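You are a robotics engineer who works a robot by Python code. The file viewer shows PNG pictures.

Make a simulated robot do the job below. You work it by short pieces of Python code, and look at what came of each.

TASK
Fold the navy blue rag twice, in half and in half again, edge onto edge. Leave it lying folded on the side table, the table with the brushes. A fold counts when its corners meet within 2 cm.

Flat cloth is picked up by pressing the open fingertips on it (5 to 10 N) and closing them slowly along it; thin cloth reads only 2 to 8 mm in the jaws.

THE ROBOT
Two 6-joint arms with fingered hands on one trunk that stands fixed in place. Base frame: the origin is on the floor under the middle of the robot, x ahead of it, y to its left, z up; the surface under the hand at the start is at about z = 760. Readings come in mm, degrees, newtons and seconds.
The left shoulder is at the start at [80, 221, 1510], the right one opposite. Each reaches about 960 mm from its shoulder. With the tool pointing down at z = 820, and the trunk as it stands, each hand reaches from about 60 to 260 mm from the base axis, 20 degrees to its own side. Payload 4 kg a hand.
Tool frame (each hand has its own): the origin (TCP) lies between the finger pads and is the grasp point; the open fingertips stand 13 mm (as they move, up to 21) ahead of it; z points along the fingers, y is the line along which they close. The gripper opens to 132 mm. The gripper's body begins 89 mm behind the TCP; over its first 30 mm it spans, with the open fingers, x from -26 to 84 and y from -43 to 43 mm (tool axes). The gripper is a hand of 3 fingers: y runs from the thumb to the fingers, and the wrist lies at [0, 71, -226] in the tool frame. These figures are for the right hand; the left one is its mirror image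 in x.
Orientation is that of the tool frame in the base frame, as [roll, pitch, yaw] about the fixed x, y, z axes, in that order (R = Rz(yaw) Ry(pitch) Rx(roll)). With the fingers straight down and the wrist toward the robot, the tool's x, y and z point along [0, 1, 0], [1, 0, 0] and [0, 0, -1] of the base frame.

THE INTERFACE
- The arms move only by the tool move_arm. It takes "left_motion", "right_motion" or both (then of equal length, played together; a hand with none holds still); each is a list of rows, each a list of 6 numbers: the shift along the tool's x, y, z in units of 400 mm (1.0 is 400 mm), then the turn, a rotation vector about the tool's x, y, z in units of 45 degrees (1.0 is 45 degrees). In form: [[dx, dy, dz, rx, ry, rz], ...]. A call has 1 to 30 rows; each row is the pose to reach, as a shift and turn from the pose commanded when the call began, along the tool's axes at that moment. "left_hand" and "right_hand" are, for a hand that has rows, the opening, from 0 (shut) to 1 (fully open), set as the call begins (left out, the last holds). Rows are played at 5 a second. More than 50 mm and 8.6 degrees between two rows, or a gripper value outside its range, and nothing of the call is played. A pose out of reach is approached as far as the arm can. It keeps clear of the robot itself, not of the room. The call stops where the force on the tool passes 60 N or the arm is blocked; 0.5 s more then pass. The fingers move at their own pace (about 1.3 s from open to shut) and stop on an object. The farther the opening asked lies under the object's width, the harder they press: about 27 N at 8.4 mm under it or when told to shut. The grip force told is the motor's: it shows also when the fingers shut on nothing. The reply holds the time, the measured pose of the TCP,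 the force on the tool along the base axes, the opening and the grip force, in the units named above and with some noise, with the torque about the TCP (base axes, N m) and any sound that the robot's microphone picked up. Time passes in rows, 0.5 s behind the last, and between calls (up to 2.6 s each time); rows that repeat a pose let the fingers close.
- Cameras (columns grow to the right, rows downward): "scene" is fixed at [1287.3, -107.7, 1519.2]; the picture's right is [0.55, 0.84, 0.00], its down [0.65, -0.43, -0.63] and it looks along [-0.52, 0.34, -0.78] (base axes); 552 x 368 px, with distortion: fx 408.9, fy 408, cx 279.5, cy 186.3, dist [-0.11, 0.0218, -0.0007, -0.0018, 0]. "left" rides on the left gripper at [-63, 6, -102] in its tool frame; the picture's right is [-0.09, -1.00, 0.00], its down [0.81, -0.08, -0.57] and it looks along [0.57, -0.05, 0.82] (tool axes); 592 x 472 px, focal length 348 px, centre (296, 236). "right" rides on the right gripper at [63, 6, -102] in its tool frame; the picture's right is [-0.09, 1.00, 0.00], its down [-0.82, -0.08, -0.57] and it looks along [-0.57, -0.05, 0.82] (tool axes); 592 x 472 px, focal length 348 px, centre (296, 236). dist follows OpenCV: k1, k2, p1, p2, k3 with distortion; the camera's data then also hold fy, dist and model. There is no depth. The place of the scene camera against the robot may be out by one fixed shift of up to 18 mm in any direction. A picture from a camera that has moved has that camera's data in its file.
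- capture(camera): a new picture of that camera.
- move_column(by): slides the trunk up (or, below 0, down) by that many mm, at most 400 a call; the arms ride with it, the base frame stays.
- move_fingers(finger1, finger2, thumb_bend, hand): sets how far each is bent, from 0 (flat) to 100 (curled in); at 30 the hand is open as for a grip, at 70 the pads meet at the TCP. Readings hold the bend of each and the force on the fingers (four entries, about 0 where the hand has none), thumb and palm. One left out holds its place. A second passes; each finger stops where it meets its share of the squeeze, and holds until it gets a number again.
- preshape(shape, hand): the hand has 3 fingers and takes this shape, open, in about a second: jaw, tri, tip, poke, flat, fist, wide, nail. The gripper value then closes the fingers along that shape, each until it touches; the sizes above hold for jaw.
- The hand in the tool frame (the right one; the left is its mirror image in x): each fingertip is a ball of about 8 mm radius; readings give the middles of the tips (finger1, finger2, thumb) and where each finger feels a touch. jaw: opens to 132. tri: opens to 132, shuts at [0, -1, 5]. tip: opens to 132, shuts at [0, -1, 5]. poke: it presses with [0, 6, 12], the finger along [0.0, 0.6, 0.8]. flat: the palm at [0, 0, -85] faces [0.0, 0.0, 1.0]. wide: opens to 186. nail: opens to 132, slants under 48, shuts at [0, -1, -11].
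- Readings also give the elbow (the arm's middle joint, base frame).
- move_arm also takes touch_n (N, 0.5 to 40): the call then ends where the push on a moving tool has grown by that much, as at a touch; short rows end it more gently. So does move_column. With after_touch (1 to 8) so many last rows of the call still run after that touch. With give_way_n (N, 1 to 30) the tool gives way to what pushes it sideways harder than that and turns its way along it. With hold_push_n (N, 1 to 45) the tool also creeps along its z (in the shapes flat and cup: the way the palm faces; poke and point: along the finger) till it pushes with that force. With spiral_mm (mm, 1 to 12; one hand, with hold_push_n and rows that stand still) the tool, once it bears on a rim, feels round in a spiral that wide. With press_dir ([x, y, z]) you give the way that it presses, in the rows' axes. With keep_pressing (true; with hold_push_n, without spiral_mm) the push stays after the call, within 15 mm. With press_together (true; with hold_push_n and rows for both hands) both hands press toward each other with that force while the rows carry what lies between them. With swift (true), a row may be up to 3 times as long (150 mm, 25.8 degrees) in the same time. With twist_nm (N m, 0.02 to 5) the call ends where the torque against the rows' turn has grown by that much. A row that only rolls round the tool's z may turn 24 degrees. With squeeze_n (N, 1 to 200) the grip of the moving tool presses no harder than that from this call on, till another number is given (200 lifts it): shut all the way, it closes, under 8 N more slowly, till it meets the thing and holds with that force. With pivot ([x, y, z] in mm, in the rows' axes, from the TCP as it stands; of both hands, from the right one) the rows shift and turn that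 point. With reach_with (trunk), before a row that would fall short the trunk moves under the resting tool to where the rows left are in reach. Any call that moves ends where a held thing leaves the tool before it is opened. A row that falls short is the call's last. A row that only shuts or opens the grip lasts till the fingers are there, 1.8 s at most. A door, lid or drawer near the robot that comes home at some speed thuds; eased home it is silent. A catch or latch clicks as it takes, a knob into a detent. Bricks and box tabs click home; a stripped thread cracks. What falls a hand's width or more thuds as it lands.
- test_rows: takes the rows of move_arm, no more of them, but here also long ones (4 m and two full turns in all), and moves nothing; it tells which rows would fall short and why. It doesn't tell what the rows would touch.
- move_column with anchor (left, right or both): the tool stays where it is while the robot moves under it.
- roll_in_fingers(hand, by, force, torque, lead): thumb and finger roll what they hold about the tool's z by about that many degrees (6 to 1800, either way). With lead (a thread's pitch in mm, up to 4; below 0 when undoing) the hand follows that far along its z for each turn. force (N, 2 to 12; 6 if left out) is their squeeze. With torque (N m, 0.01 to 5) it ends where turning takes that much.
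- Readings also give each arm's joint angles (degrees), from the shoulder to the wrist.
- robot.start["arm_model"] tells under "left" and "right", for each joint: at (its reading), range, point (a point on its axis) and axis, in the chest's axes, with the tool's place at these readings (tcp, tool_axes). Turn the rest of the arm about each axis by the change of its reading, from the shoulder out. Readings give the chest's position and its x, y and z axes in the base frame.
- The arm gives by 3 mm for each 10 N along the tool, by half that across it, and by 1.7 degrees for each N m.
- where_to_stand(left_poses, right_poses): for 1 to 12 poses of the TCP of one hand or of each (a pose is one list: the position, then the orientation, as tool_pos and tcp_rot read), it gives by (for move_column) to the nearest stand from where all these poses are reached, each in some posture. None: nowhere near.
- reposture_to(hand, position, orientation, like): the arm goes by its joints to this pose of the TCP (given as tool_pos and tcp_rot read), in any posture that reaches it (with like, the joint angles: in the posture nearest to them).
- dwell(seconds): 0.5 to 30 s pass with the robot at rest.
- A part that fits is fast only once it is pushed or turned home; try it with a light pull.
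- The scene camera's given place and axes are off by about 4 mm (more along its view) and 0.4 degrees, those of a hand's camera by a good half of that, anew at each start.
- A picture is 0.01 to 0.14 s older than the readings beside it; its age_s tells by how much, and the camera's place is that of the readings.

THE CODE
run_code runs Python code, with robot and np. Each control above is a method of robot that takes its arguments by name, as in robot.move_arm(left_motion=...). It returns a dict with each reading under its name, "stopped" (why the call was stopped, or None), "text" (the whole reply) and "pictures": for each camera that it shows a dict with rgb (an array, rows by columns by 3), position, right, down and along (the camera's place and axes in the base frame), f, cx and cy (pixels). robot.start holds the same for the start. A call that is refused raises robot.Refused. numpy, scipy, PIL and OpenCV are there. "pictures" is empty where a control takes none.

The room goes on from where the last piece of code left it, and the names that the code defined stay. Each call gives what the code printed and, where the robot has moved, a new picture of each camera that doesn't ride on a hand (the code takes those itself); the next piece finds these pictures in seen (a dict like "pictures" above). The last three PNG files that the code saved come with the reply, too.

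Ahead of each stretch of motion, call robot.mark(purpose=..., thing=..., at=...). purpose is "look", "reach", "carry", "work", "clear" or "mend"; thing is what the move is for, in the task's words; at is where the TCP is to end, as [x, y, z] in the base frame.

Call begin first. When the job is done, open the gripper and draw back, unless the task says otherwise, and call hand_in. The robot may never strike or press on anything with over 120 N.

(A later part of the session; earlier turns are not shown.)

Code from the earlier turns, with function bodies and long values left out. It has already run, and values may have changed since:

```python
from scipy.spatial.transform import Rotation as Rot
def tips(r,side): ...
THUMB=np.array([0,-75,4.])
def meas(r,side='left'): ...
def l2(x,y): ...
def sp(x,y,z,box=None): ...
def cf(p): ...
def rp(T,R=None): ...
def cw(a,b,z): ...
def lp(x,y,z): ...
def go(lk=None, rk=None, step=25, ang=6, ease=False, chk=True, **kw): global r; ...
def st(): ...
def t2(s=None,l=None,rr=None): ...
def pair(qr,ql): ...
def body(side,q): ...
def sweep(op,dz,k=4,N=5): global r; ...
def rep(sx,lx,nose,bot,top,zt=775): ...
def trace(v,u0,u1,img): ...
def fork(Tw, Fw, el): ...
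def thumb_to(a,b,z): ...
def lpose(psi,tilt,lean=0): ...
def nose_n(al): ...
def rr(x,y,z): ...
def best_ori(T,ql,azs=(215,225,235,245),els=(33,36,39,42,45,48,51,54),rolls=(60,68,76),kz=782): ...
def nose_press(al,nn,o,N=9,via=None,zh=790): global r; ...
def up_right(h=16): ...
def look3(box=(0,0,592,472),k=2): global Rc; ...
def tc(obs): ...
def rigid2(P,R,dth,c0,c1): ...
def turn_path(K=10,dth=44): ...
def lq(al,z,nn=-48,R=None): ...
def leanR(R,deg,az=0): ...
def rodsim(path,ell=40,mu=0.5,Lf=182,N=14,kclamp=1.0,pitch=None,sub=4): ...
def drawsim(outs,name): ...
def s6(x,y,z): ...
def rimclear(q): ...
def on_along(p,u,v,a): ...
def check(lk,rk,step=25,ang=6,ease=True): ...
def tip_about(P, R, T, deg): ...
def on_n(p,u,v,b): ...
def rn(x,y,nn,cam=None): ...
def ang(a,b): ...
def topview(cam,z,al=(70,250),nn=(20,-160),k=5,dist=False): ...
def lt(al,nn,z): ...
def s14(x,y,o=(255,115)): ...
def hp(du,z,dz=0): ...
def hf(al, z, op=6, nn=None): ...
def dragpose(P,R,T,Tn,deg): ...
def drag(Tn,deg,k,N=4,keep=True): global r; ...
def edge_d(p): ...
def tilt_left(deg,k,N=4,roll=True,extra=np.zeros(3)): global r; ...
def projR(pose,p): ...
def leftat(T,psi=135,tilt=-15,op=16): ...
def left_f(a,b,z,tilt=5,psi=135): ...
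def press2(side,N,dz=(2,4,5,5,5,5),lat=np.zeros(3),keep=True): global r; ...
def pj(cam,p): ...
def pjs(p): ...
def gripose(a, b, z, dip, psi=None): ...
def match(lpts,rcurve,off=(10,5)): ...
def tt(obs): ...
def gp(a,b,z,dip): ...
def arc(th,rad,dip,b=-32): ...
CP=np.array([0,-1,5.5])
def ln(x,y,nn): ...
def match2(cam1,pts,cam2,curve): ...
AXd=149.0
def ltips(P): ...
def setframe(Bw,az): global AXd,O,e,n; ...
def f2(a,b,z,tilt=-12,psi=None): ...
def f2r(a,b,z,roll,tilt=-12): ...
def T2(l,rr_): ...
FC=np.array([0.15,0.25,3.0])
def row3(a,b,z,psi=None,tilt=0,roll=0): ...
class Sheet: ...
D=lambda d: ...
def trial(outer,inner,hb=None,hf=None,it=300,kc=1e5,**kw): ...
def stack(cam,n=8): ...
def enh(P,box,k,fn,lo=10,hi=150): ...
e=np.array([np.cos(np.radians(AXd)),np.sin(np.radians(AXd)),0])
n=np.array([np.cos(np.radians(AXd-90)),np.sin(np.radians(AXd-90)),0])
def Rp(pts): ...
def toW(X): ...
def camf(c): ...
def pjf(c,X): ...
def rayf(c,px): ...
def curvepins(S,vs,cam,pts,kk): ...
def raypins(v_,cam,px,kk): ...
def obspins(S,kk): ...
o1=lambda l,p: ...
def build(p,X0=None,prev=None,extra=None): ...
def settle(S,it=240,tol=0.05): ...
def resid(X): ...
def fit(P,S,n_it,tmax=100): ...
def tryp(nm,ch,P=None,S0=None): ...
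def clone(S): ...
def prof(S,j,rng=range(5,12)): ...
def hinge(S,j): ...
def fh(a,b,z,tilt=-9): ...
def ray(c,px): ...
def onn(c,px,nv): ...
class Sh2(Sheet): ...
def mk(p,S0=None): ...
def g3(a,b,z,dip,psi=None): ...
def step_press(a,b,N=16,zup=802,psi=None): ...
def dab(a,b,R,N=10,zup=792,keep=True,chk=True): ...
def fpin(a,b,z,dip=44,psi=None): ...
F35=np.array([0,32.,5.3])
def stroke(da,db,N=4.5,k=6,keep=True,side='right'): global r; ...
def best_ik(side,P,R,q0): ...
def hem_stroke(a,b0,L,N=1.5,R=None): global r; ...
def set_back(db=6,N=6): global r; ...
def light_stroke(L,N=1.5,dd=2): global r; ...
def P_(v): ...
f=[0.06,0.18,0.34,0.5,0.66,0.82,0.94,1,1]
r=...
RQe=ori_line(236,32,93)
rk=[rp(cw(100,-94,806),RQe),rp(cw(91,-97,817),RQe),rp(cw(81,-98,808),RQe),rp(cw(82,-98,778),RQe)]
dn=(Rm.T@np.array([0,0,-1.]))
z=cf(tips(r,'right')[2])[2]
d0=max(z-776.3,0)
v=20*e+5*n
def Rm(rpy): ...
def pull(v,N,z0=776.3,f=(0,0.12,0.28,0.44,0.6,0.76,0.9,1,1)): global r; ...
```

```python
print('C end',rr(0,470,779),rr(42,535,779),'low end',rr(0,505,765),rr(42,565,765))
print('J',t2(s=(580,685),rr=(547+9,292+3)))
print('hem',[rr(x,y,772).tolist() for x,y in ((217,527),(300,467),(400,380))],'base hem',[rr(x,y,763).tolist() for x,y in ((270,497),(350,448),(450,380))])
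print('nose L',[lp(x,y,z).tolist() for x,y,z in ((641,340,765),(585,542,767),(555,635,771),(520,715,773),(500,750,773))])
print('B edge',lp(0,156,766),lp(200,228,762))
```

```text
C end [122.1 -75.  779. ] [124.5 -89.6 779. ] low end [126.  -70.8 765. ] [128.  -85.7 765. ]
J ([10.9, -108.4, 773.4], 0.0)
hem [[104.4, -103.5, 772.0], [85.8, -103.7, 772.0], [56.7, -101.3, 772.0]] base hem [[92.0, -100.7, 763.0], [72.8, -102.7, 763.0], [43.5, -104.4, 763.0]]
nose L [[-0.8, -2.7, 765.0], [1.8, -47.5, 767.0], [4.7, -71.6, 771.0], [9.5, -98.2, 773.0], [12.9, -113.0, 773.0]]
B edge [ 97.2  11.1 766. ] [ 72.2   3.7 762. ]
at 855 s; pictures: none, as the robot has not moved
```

```python
robot.mark(purpose='work',thing='navy blue rag',at=rp(cw(100,-92,775),RQe)[0].round().tolist())
press2('right',6,dz=(2,4,4))
def step_press(a,b,N=16,zup=802,psi=None):
    T=np.mean([cf(t) for t in tips(r,'left')],0)
    lk=[row3(T[0],T[1],zup-6,psi),row3((T[0]+a)/2+2,(T[1]+b)/2,zup+4,psi),row3(a+3,b,zup,psi),row3(a+2,b,792,psi)]
    robot.mark(purpose='work',thing='navy blue rag',at=row3(a,b,775,psi)[0].round().tolist())
    return go(lk,None,step=14,ease=False)
step_press(9,-52,zup=806,psi=AXd-6)
look3()
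```

```text
t 855.3 None L [[7.4, -4.2, 772.8], [3.3, -28.5, 771.1], [6.3, -15.6, 774.3]] [-1.2, 0.2, 11.0] R thumb [100.7, -92.4, 775.9] [0.0, -0.7, 5.1]
rows 7 err 0.0 gap 46.0 hose 150.0 low 870.0
t 857.3 None L [[12.4, -39.0, 786.9], [12.6, -63.6, 787.5], [13.2, -50.3, 790.7]] [0.1, -0.3, 0.2] R thumb [101.0, -90.9, 774.9] [0.1, -0.1, 5.7]
at 857 s; pictures: scene, b.png, c.png, a.png
```

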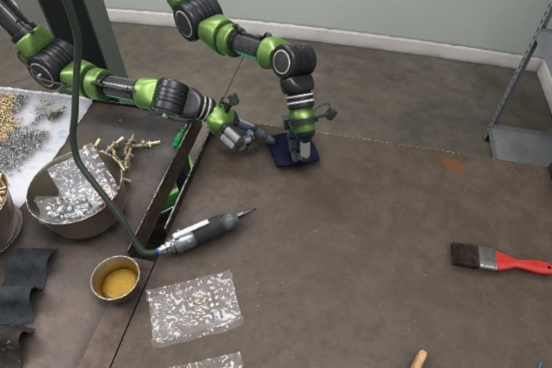

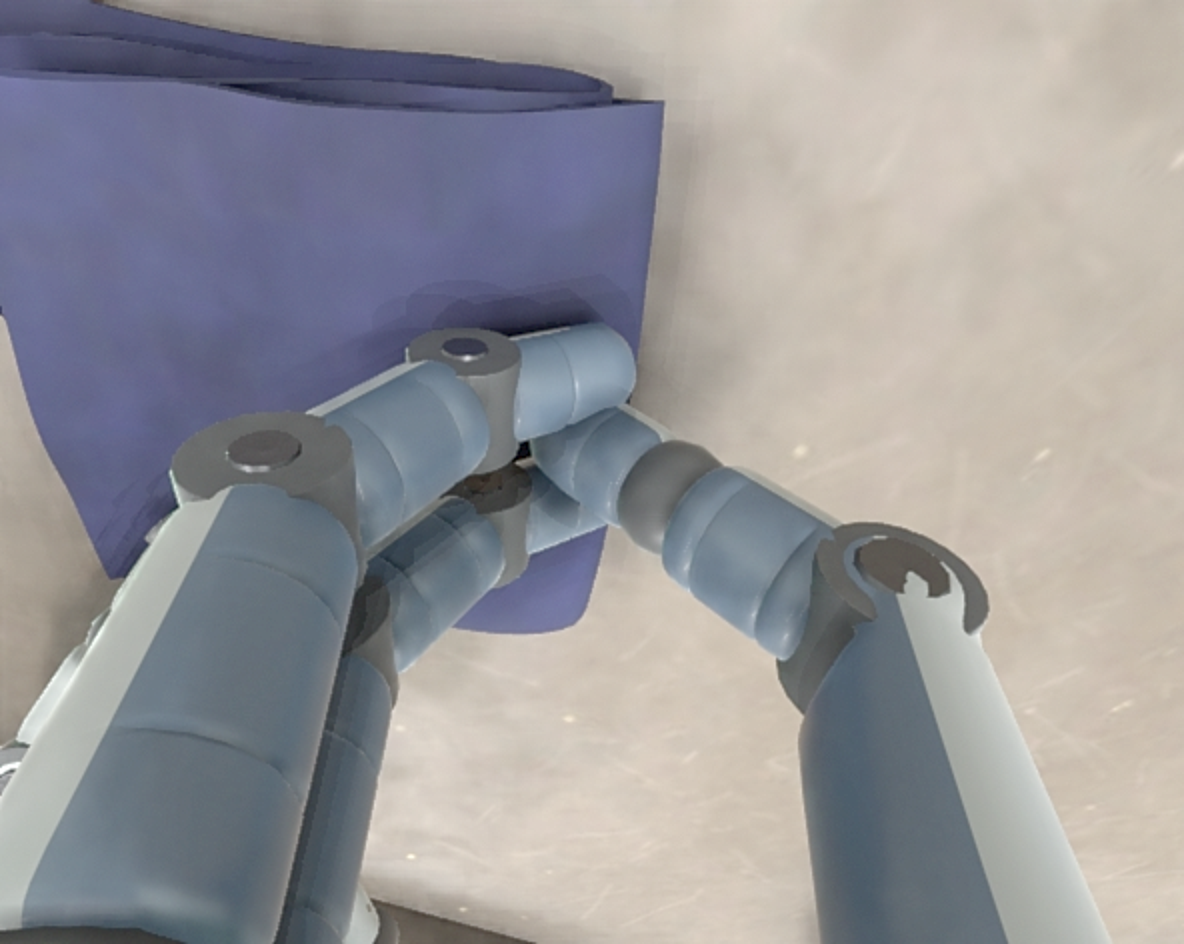

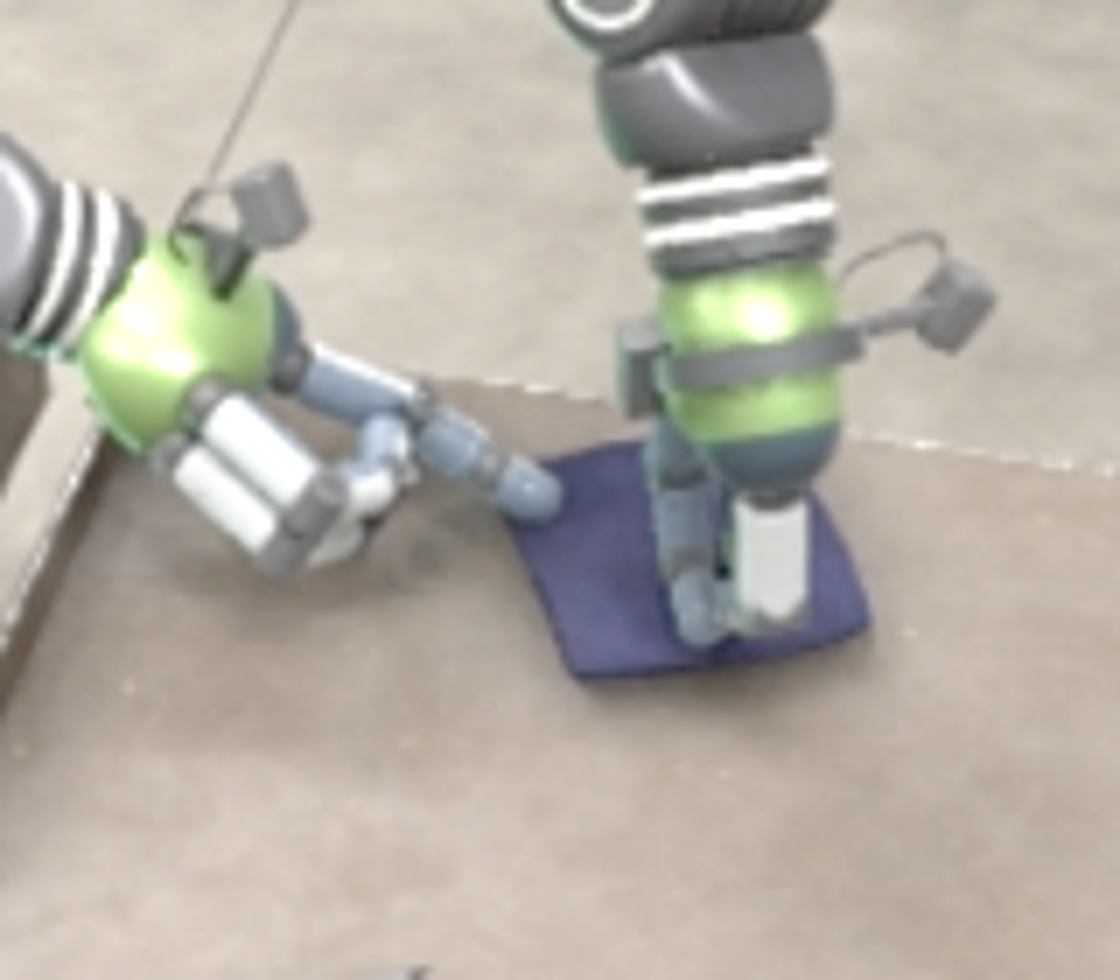

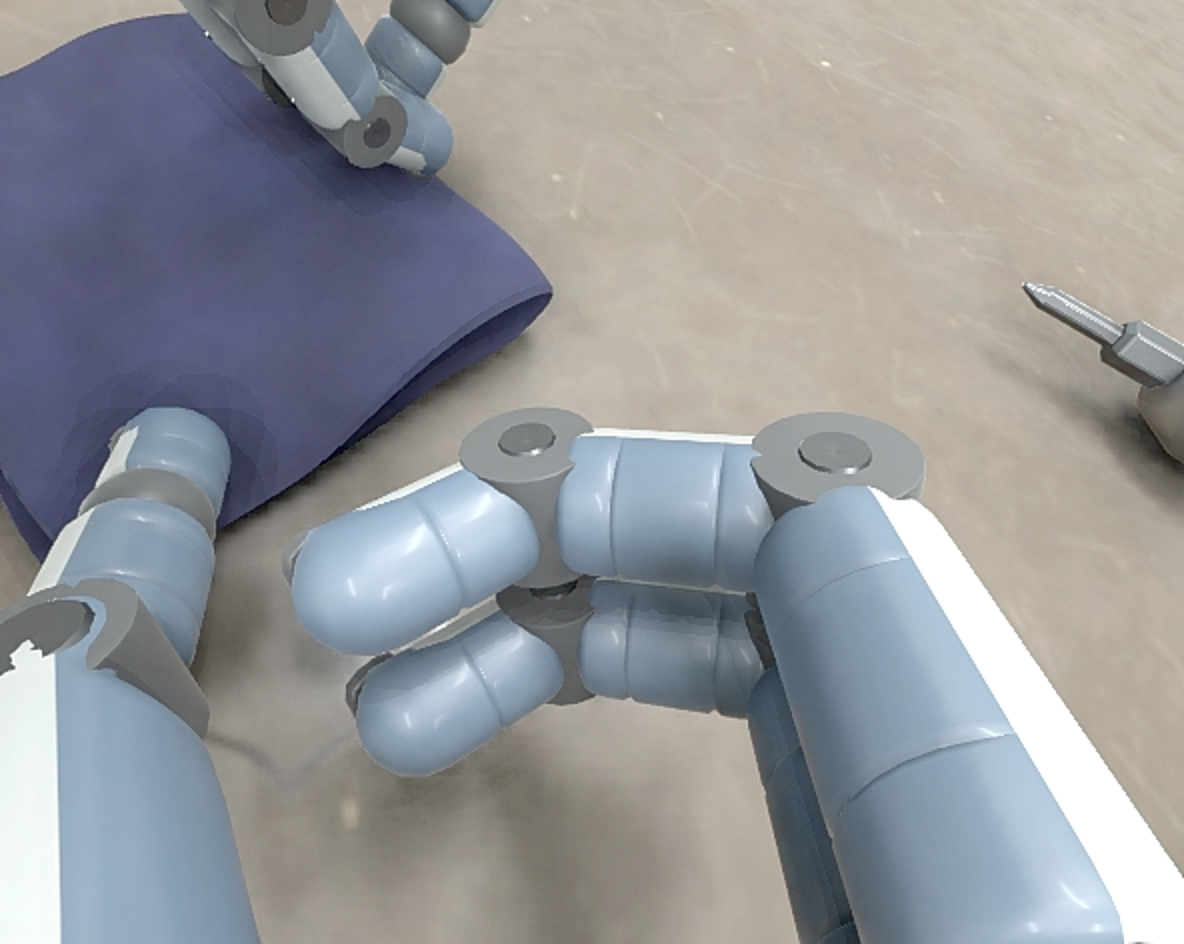

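```python
look3()
st()
```

```text
t 857.3 None L [[12.4, -39.0, 786.9], [12.6, -63.6, 787.5], [13.2, -50.3, 790.7]] [0.1, -0.3, 0.2] R thumb [101.0, -90.9, 774.9] [0.1, -0.1, 5.7]
at 857 s; pictures: b.png, c.png, a.png
```

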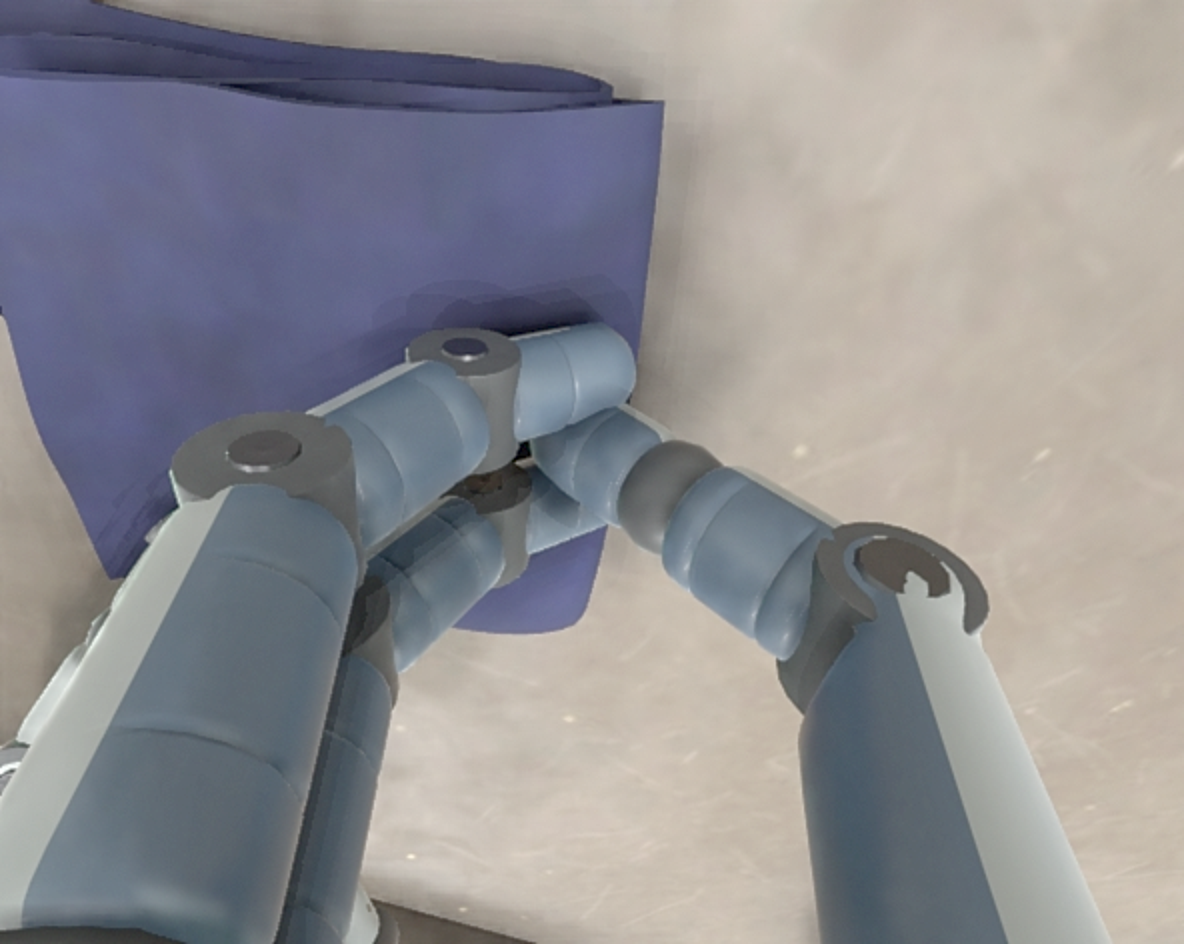

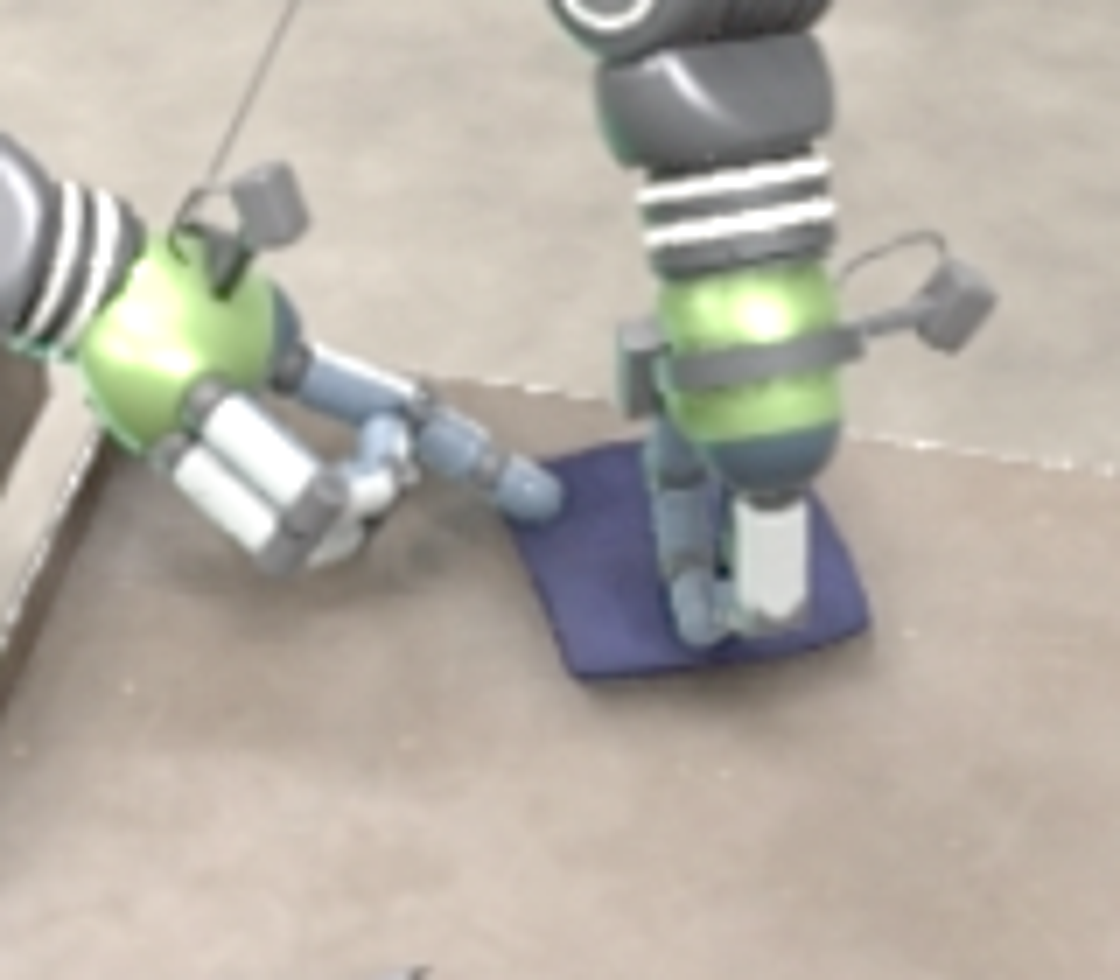

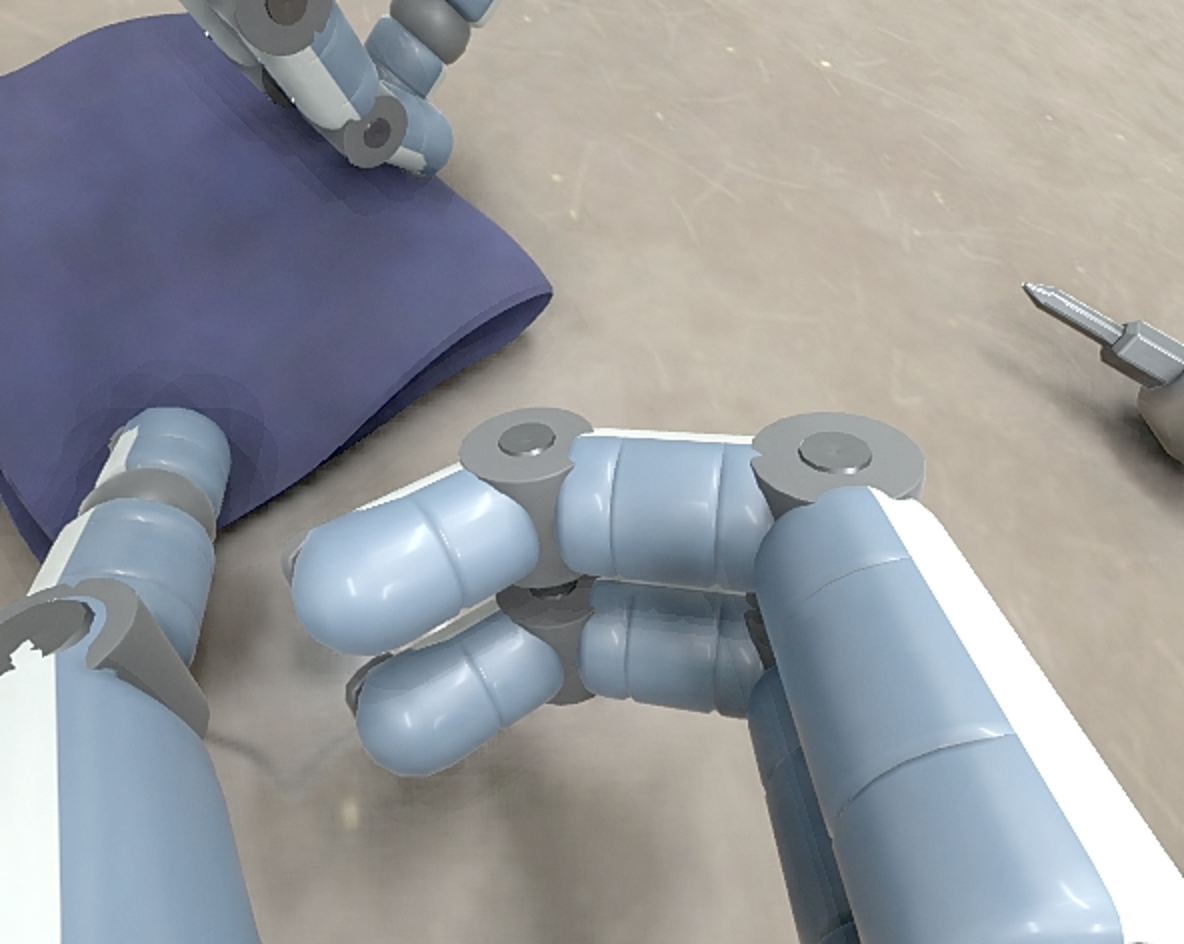

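```python
print(FC,F35,CP,THUMB)
print({k:v for k,v in r.items() if 'left' in k})
robot.mark(purpose='work',thing='navy blue rag',at=row3(10,-51,774,AXd-6)[0].round().tolist())
press2('left',16,dz=(5,9,12,13,13),lat=-3*e)
look3()
```

```text
[0.15 0.25 3.  ] [ 0.  32.   5.3] [ 0.  -1.   5.5] [  0. -75.   4.]
{'left_tool_pos': [756.1, 319.6, 790.5], 'left_tcp_rot': [179.8, 0.0, -107.7], 'left_contact_force': [0.1, -0.3, 0.2], 'left_moment': [0.01, 0.02, 0.0], 'left_grip_width': 0.0, 'left_finger_force': 26.6, 'left_shape': 'tri', 'left_bend': [73.0, 74.0, 74.0], 'left_finger forces': [0.0, 0.0, 0.0, 0.0, 0.0, 0.1], 'left_fingertips': [[-12.1, 1.1, 3.6], [12.3, -1.3, 3.0], [-0.8, 0.7, -0.2]], 'left_joint angles': [11.0, 41.1, 0.0, 60.1, 19.7, -66.2, 149.0], 'left_elbow': [350.0, 272.6, 988.4], "left joints allow a turn about the tool's z of": [60.0, -20.0], 'trunk travel left (down, up)': [-498.0, 342.0]}
t 858.8 None L [[6.9, -39.7, 773.4], [6.9, -63.9, 772.0], [8.2, -50.5, 776.0]] [-3.0, -0.4, 16.8] R thumb [101.2, -91.3, 775.1] [0.6, 0.4, 6.1]
at 859 s; pictures: scene, b.png, c.png, a.png
```

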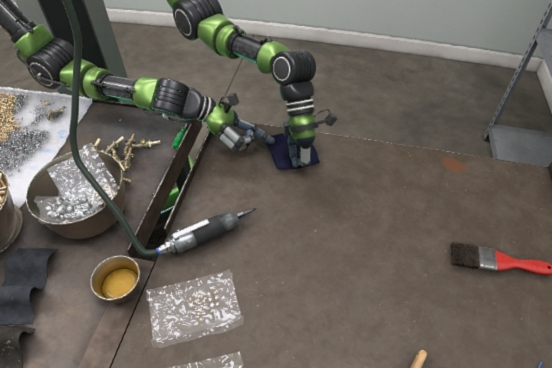

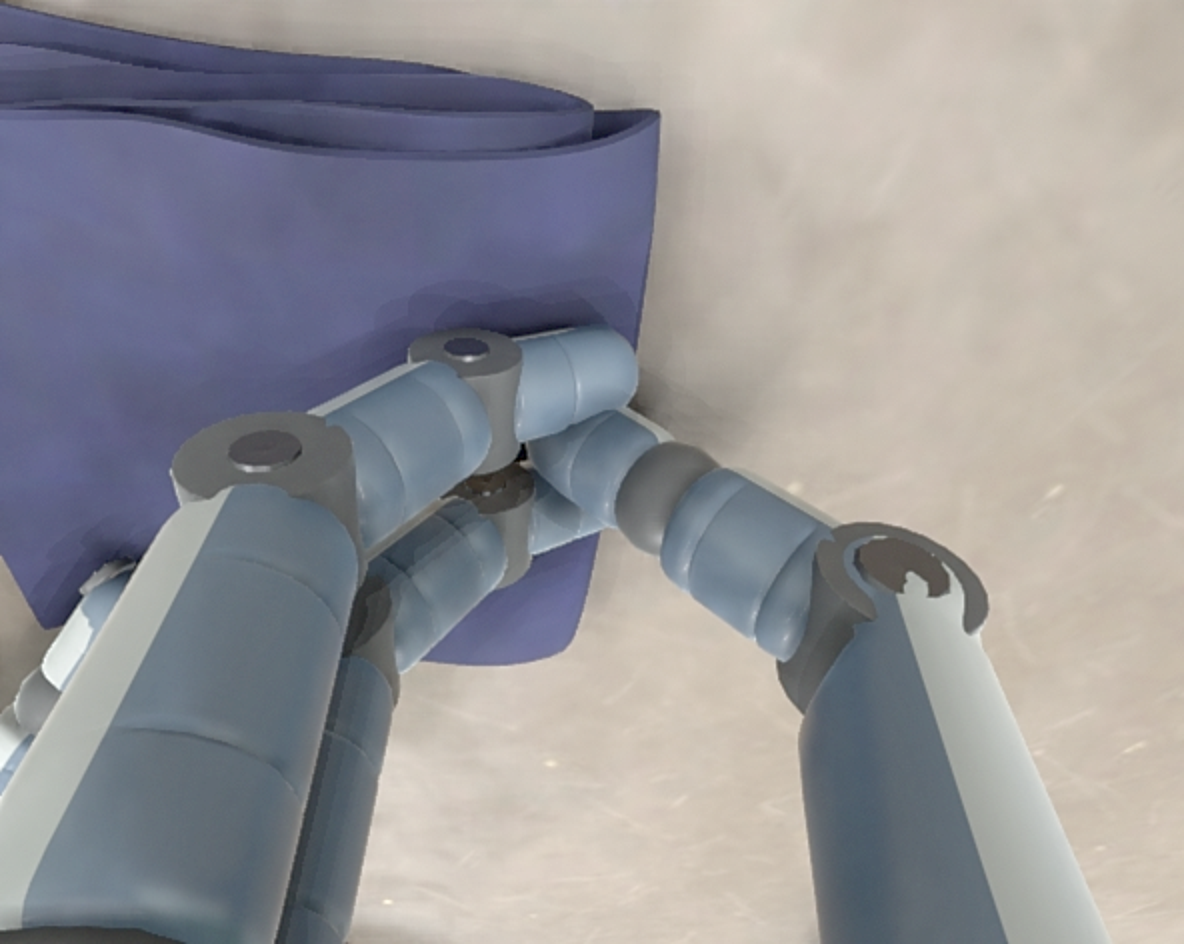

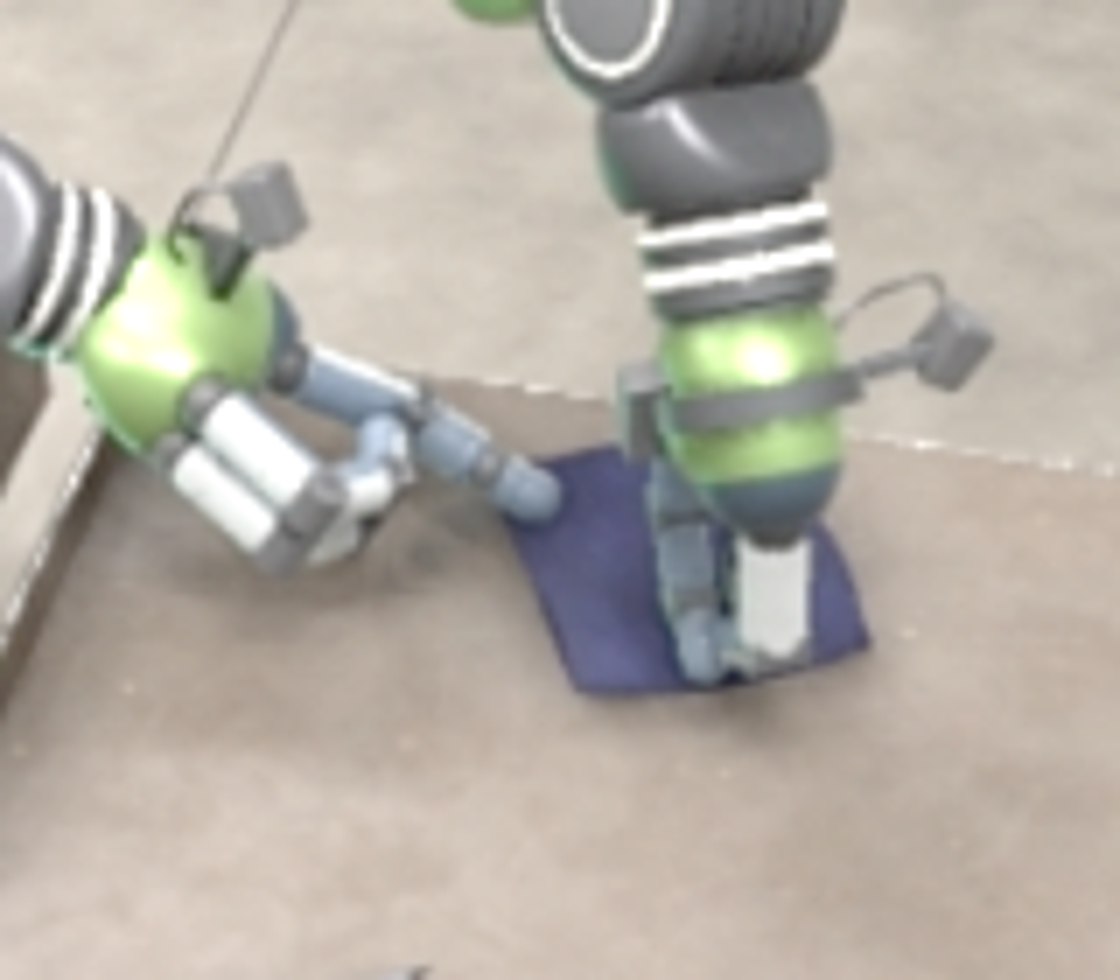

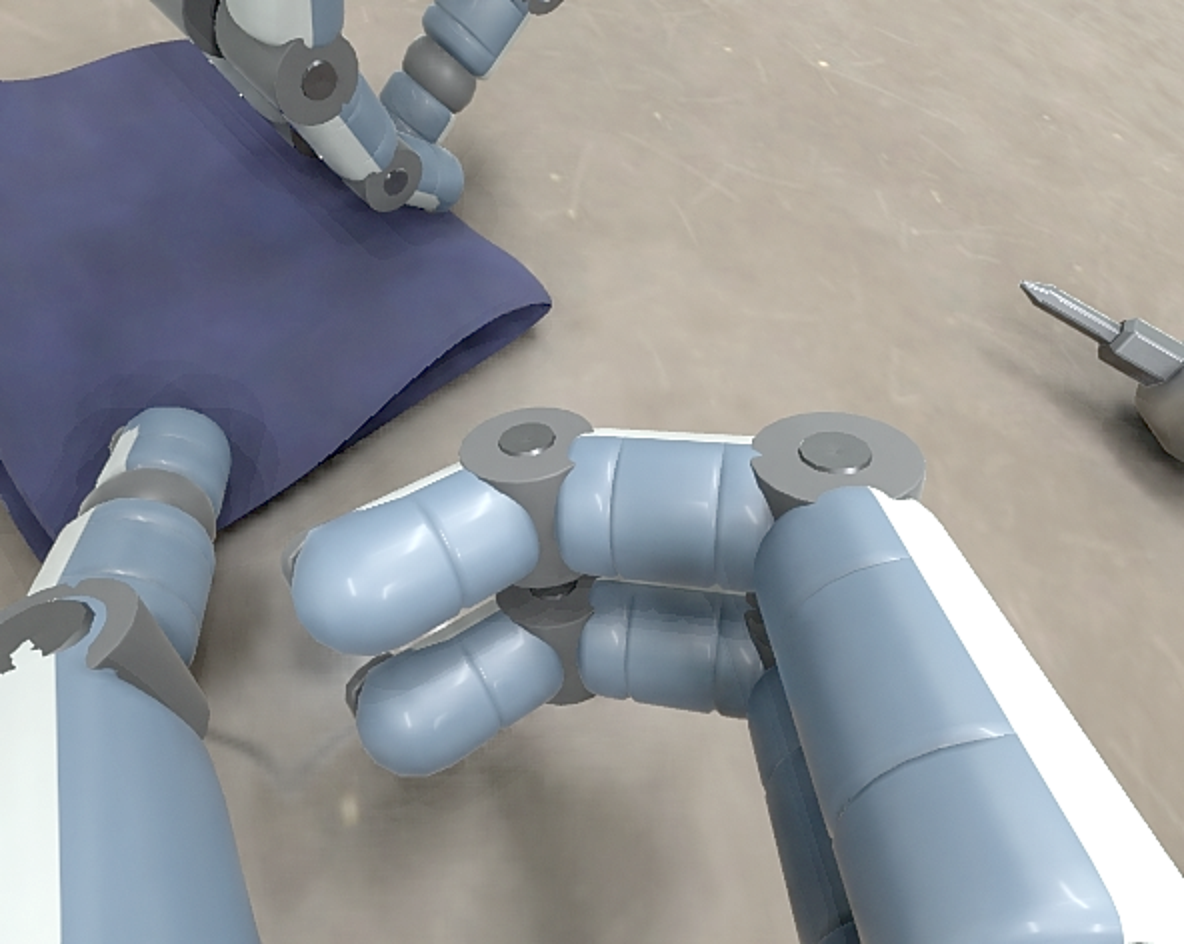

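```python
robot.mark(purpose='clear',thing='navy blue rag',at=rp(cw(104,-132,806),RQe)[0].round().tolist())
go(None,[rp(cw(101,-91,796),RQe),rp(cw(102,-98,812),RQe),rp(cw(104,-118,816),RQe),rp(cw(104,-132,806),RQe)],step=14)
look3()
```

```text
rows 6 err 0.0 gap 33.0 hose 119.0 low 854.0
t 860.6 None L [[6.6, -39.6, 773.3], [6.6, -63.8, 772.1], [7.9, -50.4, 776.0]] [-1.3, 0.1, 16.1] R thumb [103.5, -132.8, 804.9] [0.4, 0.0, 0.2]
at 861 s; pictures: scene, b.png, c.png, a.png
```

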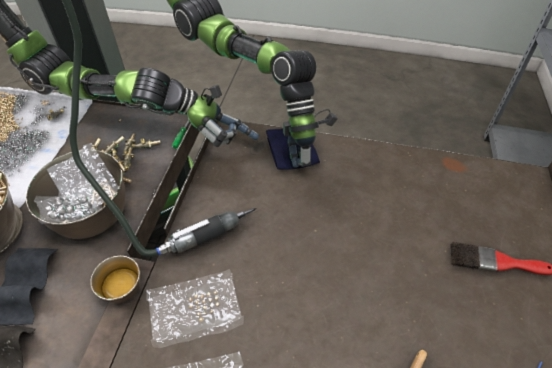

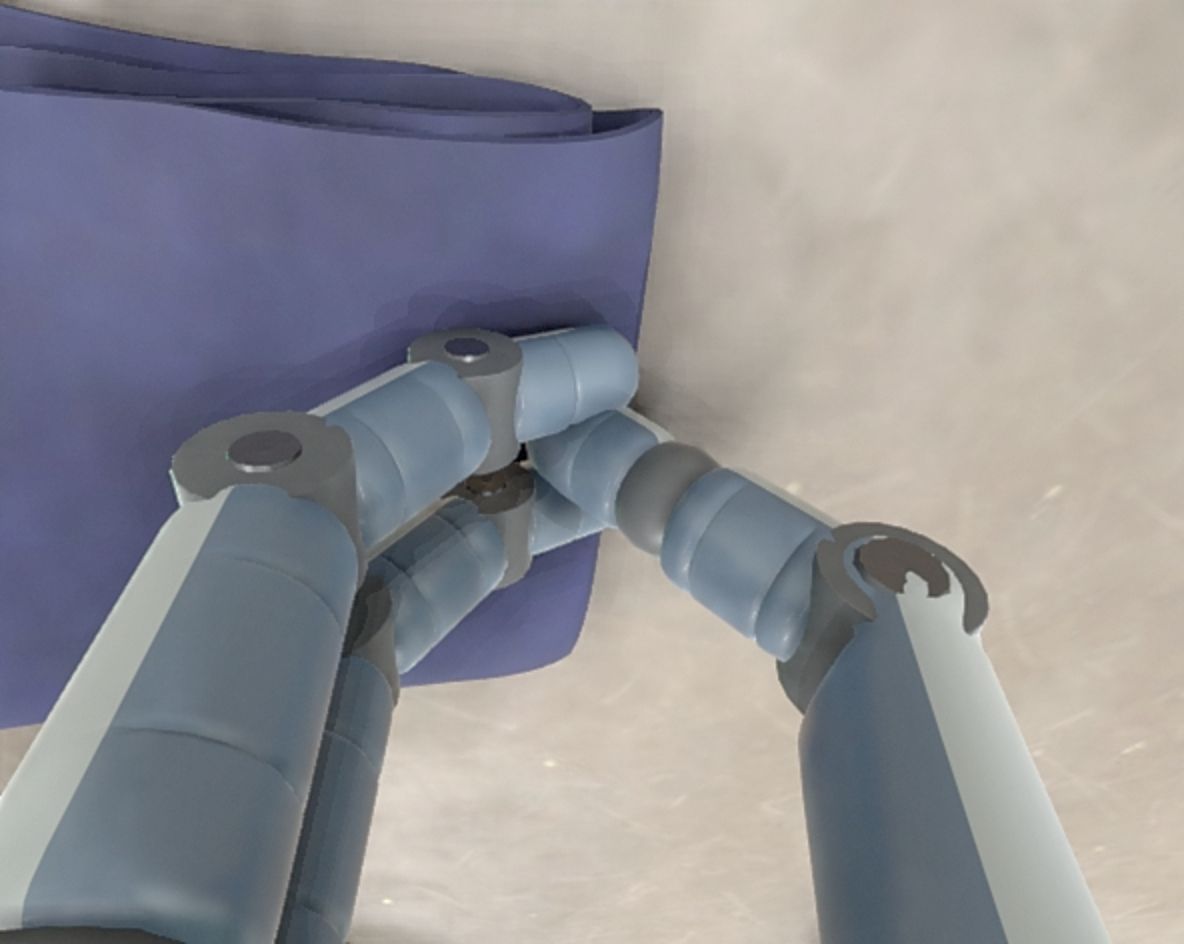

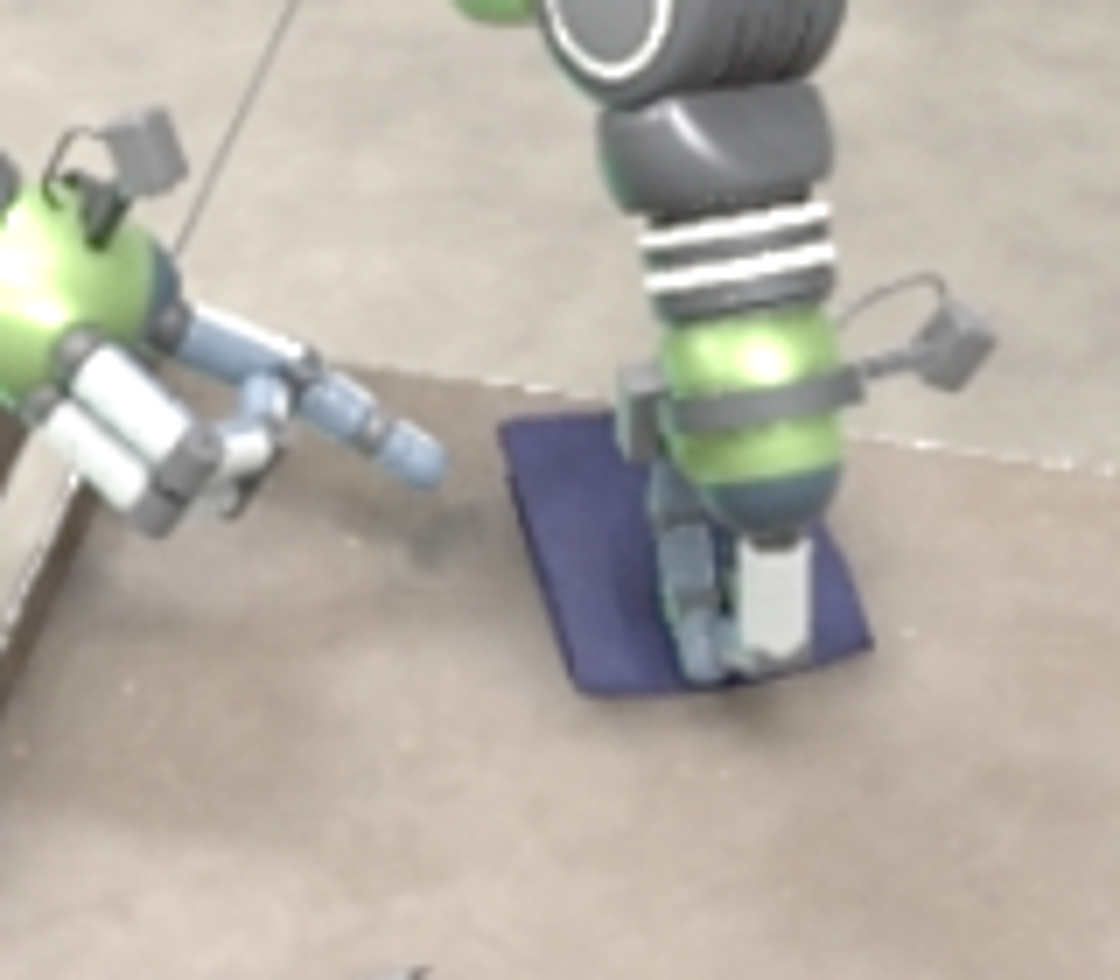

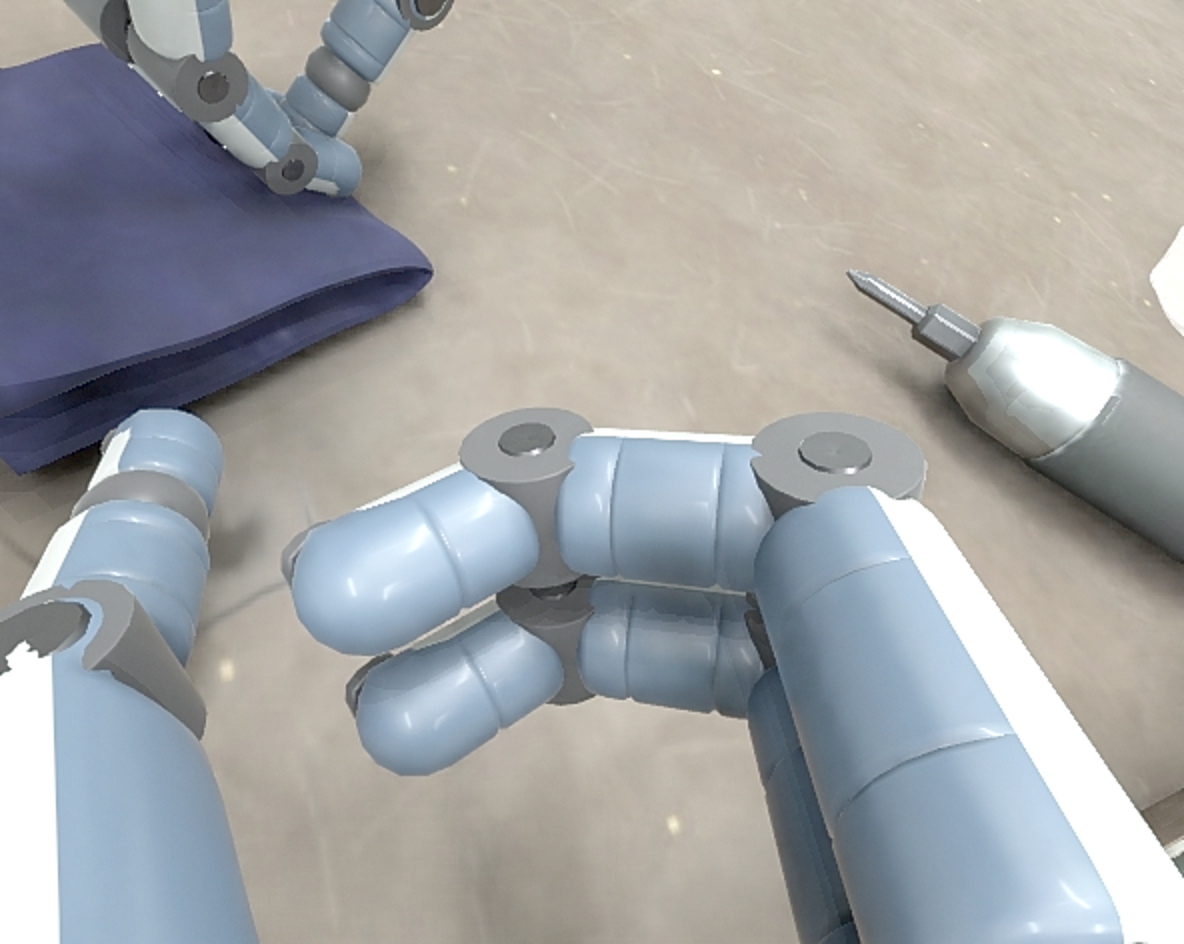

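```python
o=np.array([9,3])
print('NL',rr(18+9,473+3,763),sp(503,478,763))
print('J',t2(s=(580,695),rr=(432+9,272+3)), rr(441,275,770))
print('NR',sp(500,428,790),sp(500,428,795),sp(500,428,800))
print('base hem',[rr(x+9,y+3,763).tolist() for x,y in ((110,430),(230,382),(330,338),(400,308))])
print('nose free',lp(662,110,765),sp(874,645,765))
print('tool tip',cf(np.array([826,152,783.])))
```

```text
NL [122.4 -90.7 763. ] [635.3 300.9 763. ]
J ([10.2, -108.6, 769.1], 0.2) [  10.8 -108.9  770. ]
NR [636.2 299.7 790. ] [640.7 296.9 795. ] [645.3 294.2 800. ]
base hem [[102.6, -93.5, 763.0], [74.2, -99.7, 763.0], [45.8, -104.7, 763.0], [23.3, -108.8, 763.0]]
nose free [ -3.6  -3.8 765. ] [780.8 365.6 765. ]
tool tip [ -89.8 -201.1  783. ]
at 861 s; pictures: none, as the robot has not moved
```

```python
N0=cw(-3.6,-3.8,765); Jw=cw(10.2,-108.6,769); NLw=cw(122.4,-90.7,763)
az=160.2; e_=np.array([np.cos(np.radians(az)),np.sin(np.radians(az)),0])
setframe(N0+114*e_,az)
print(cf(Jw),cf(NLw),'edge B',edge_d(cw(114,0,760)),'edge NL',edge_d(NLw))
st()
print(cf(np.array([826,152,783.])))
rk=[rp(cw(92,-126,786),RQe),rp(cw(92,-108,779),RQe),rp(cw(92,-92,776),RQe)]
_=check(None,rk,step=12)
```

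```text
[  -1.1 -105.7  769. ] [ 112.5 -103.8  763. ] edge B 13.059162568315697 edge NL 58.60780190107756
t 860.6 None L [[5.0, -36.9, 773.3], [1.6, -60.9, 772.1], [4.8, -47.8, 776.0]] [-1.3, 0.1, 16.1] R thumb [87.8, -142.8, 804.9] [0.4, 0.0, 0.2]
[-113.2 -183.2  783. ]
[4.0, -49.0, 776.0] [89.0, -141.0, 801.0] 0.0 0.0 (67, 'thumb') low 855 rim 52 hose 122 kn 824
[4.0, -49.0, 776.0] [90.0, -136.0, 795.0] 0.0 0.0 (64, 'thumb') low 856 rim 47 hose 127 kn 817
[4.0, -49.0, 776.0] [91.0, -130.0, 788.0] 0.0 0.0 (61, 'thumb') low 858 rim 43 hose 133 kn 810
[4.0, -49.0, 776.0] [92.0, -122.0, 784.0] 0.0 0.0 (57, 'thumb') low 861 rim 42 hose 139 kn 805
[4.0, -49.0, 776.0] [92.0, -112.0, 780.0] 0.0 0.0 (51, 'thumb') low 866 rim 44 hose 145 kn 802
[4.0, -49.0, 776.0] [92.0, -103.0, 778.0] 0.0 0.0 (45, 'thumb') low 872 rim 49 hose 149 kn 799
[4.0, -49.0, 776.0] [92.0, -96.0, 776.0] 0.0 0.0 (41, 'thumb') low 876 rim 53 hose 151 kn 798
[4.0, -49.0, 776.0] [92.0, -92.0, 776.0] 0.0 0.0 (39, 'thumb') low 878 rim 55 hose 153 kn 797
at 861 s; pictures: none, as the robot has not moved
```

```python
robot.mark(purpose='reach',thing='navy blue rag',at=rp(cw(98,-92,776),RQe)[0].round().tolist())
go(None,[rp(cw(94,-128,785),RQe),rp(cw(97,-110,779),RQe),rp(cw(98,-92,778),RQe)],step=11)
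look3()
```

```text
rows 7 err 0.0 gap 38.0 hose 126.0 low 855.0
t 862.5 None L [[4.9, -36.9, 773.3], [1.6, -60.8, 772.1], [4.7, -47.8, 776.0]] [-1.4, -0.1, 16.0] R thumb [96.5, -94.0, 776.4] [-0.7, -0.9, 0.3]
at 862 s; pictures: scene, b.png, c.png, a.png
```

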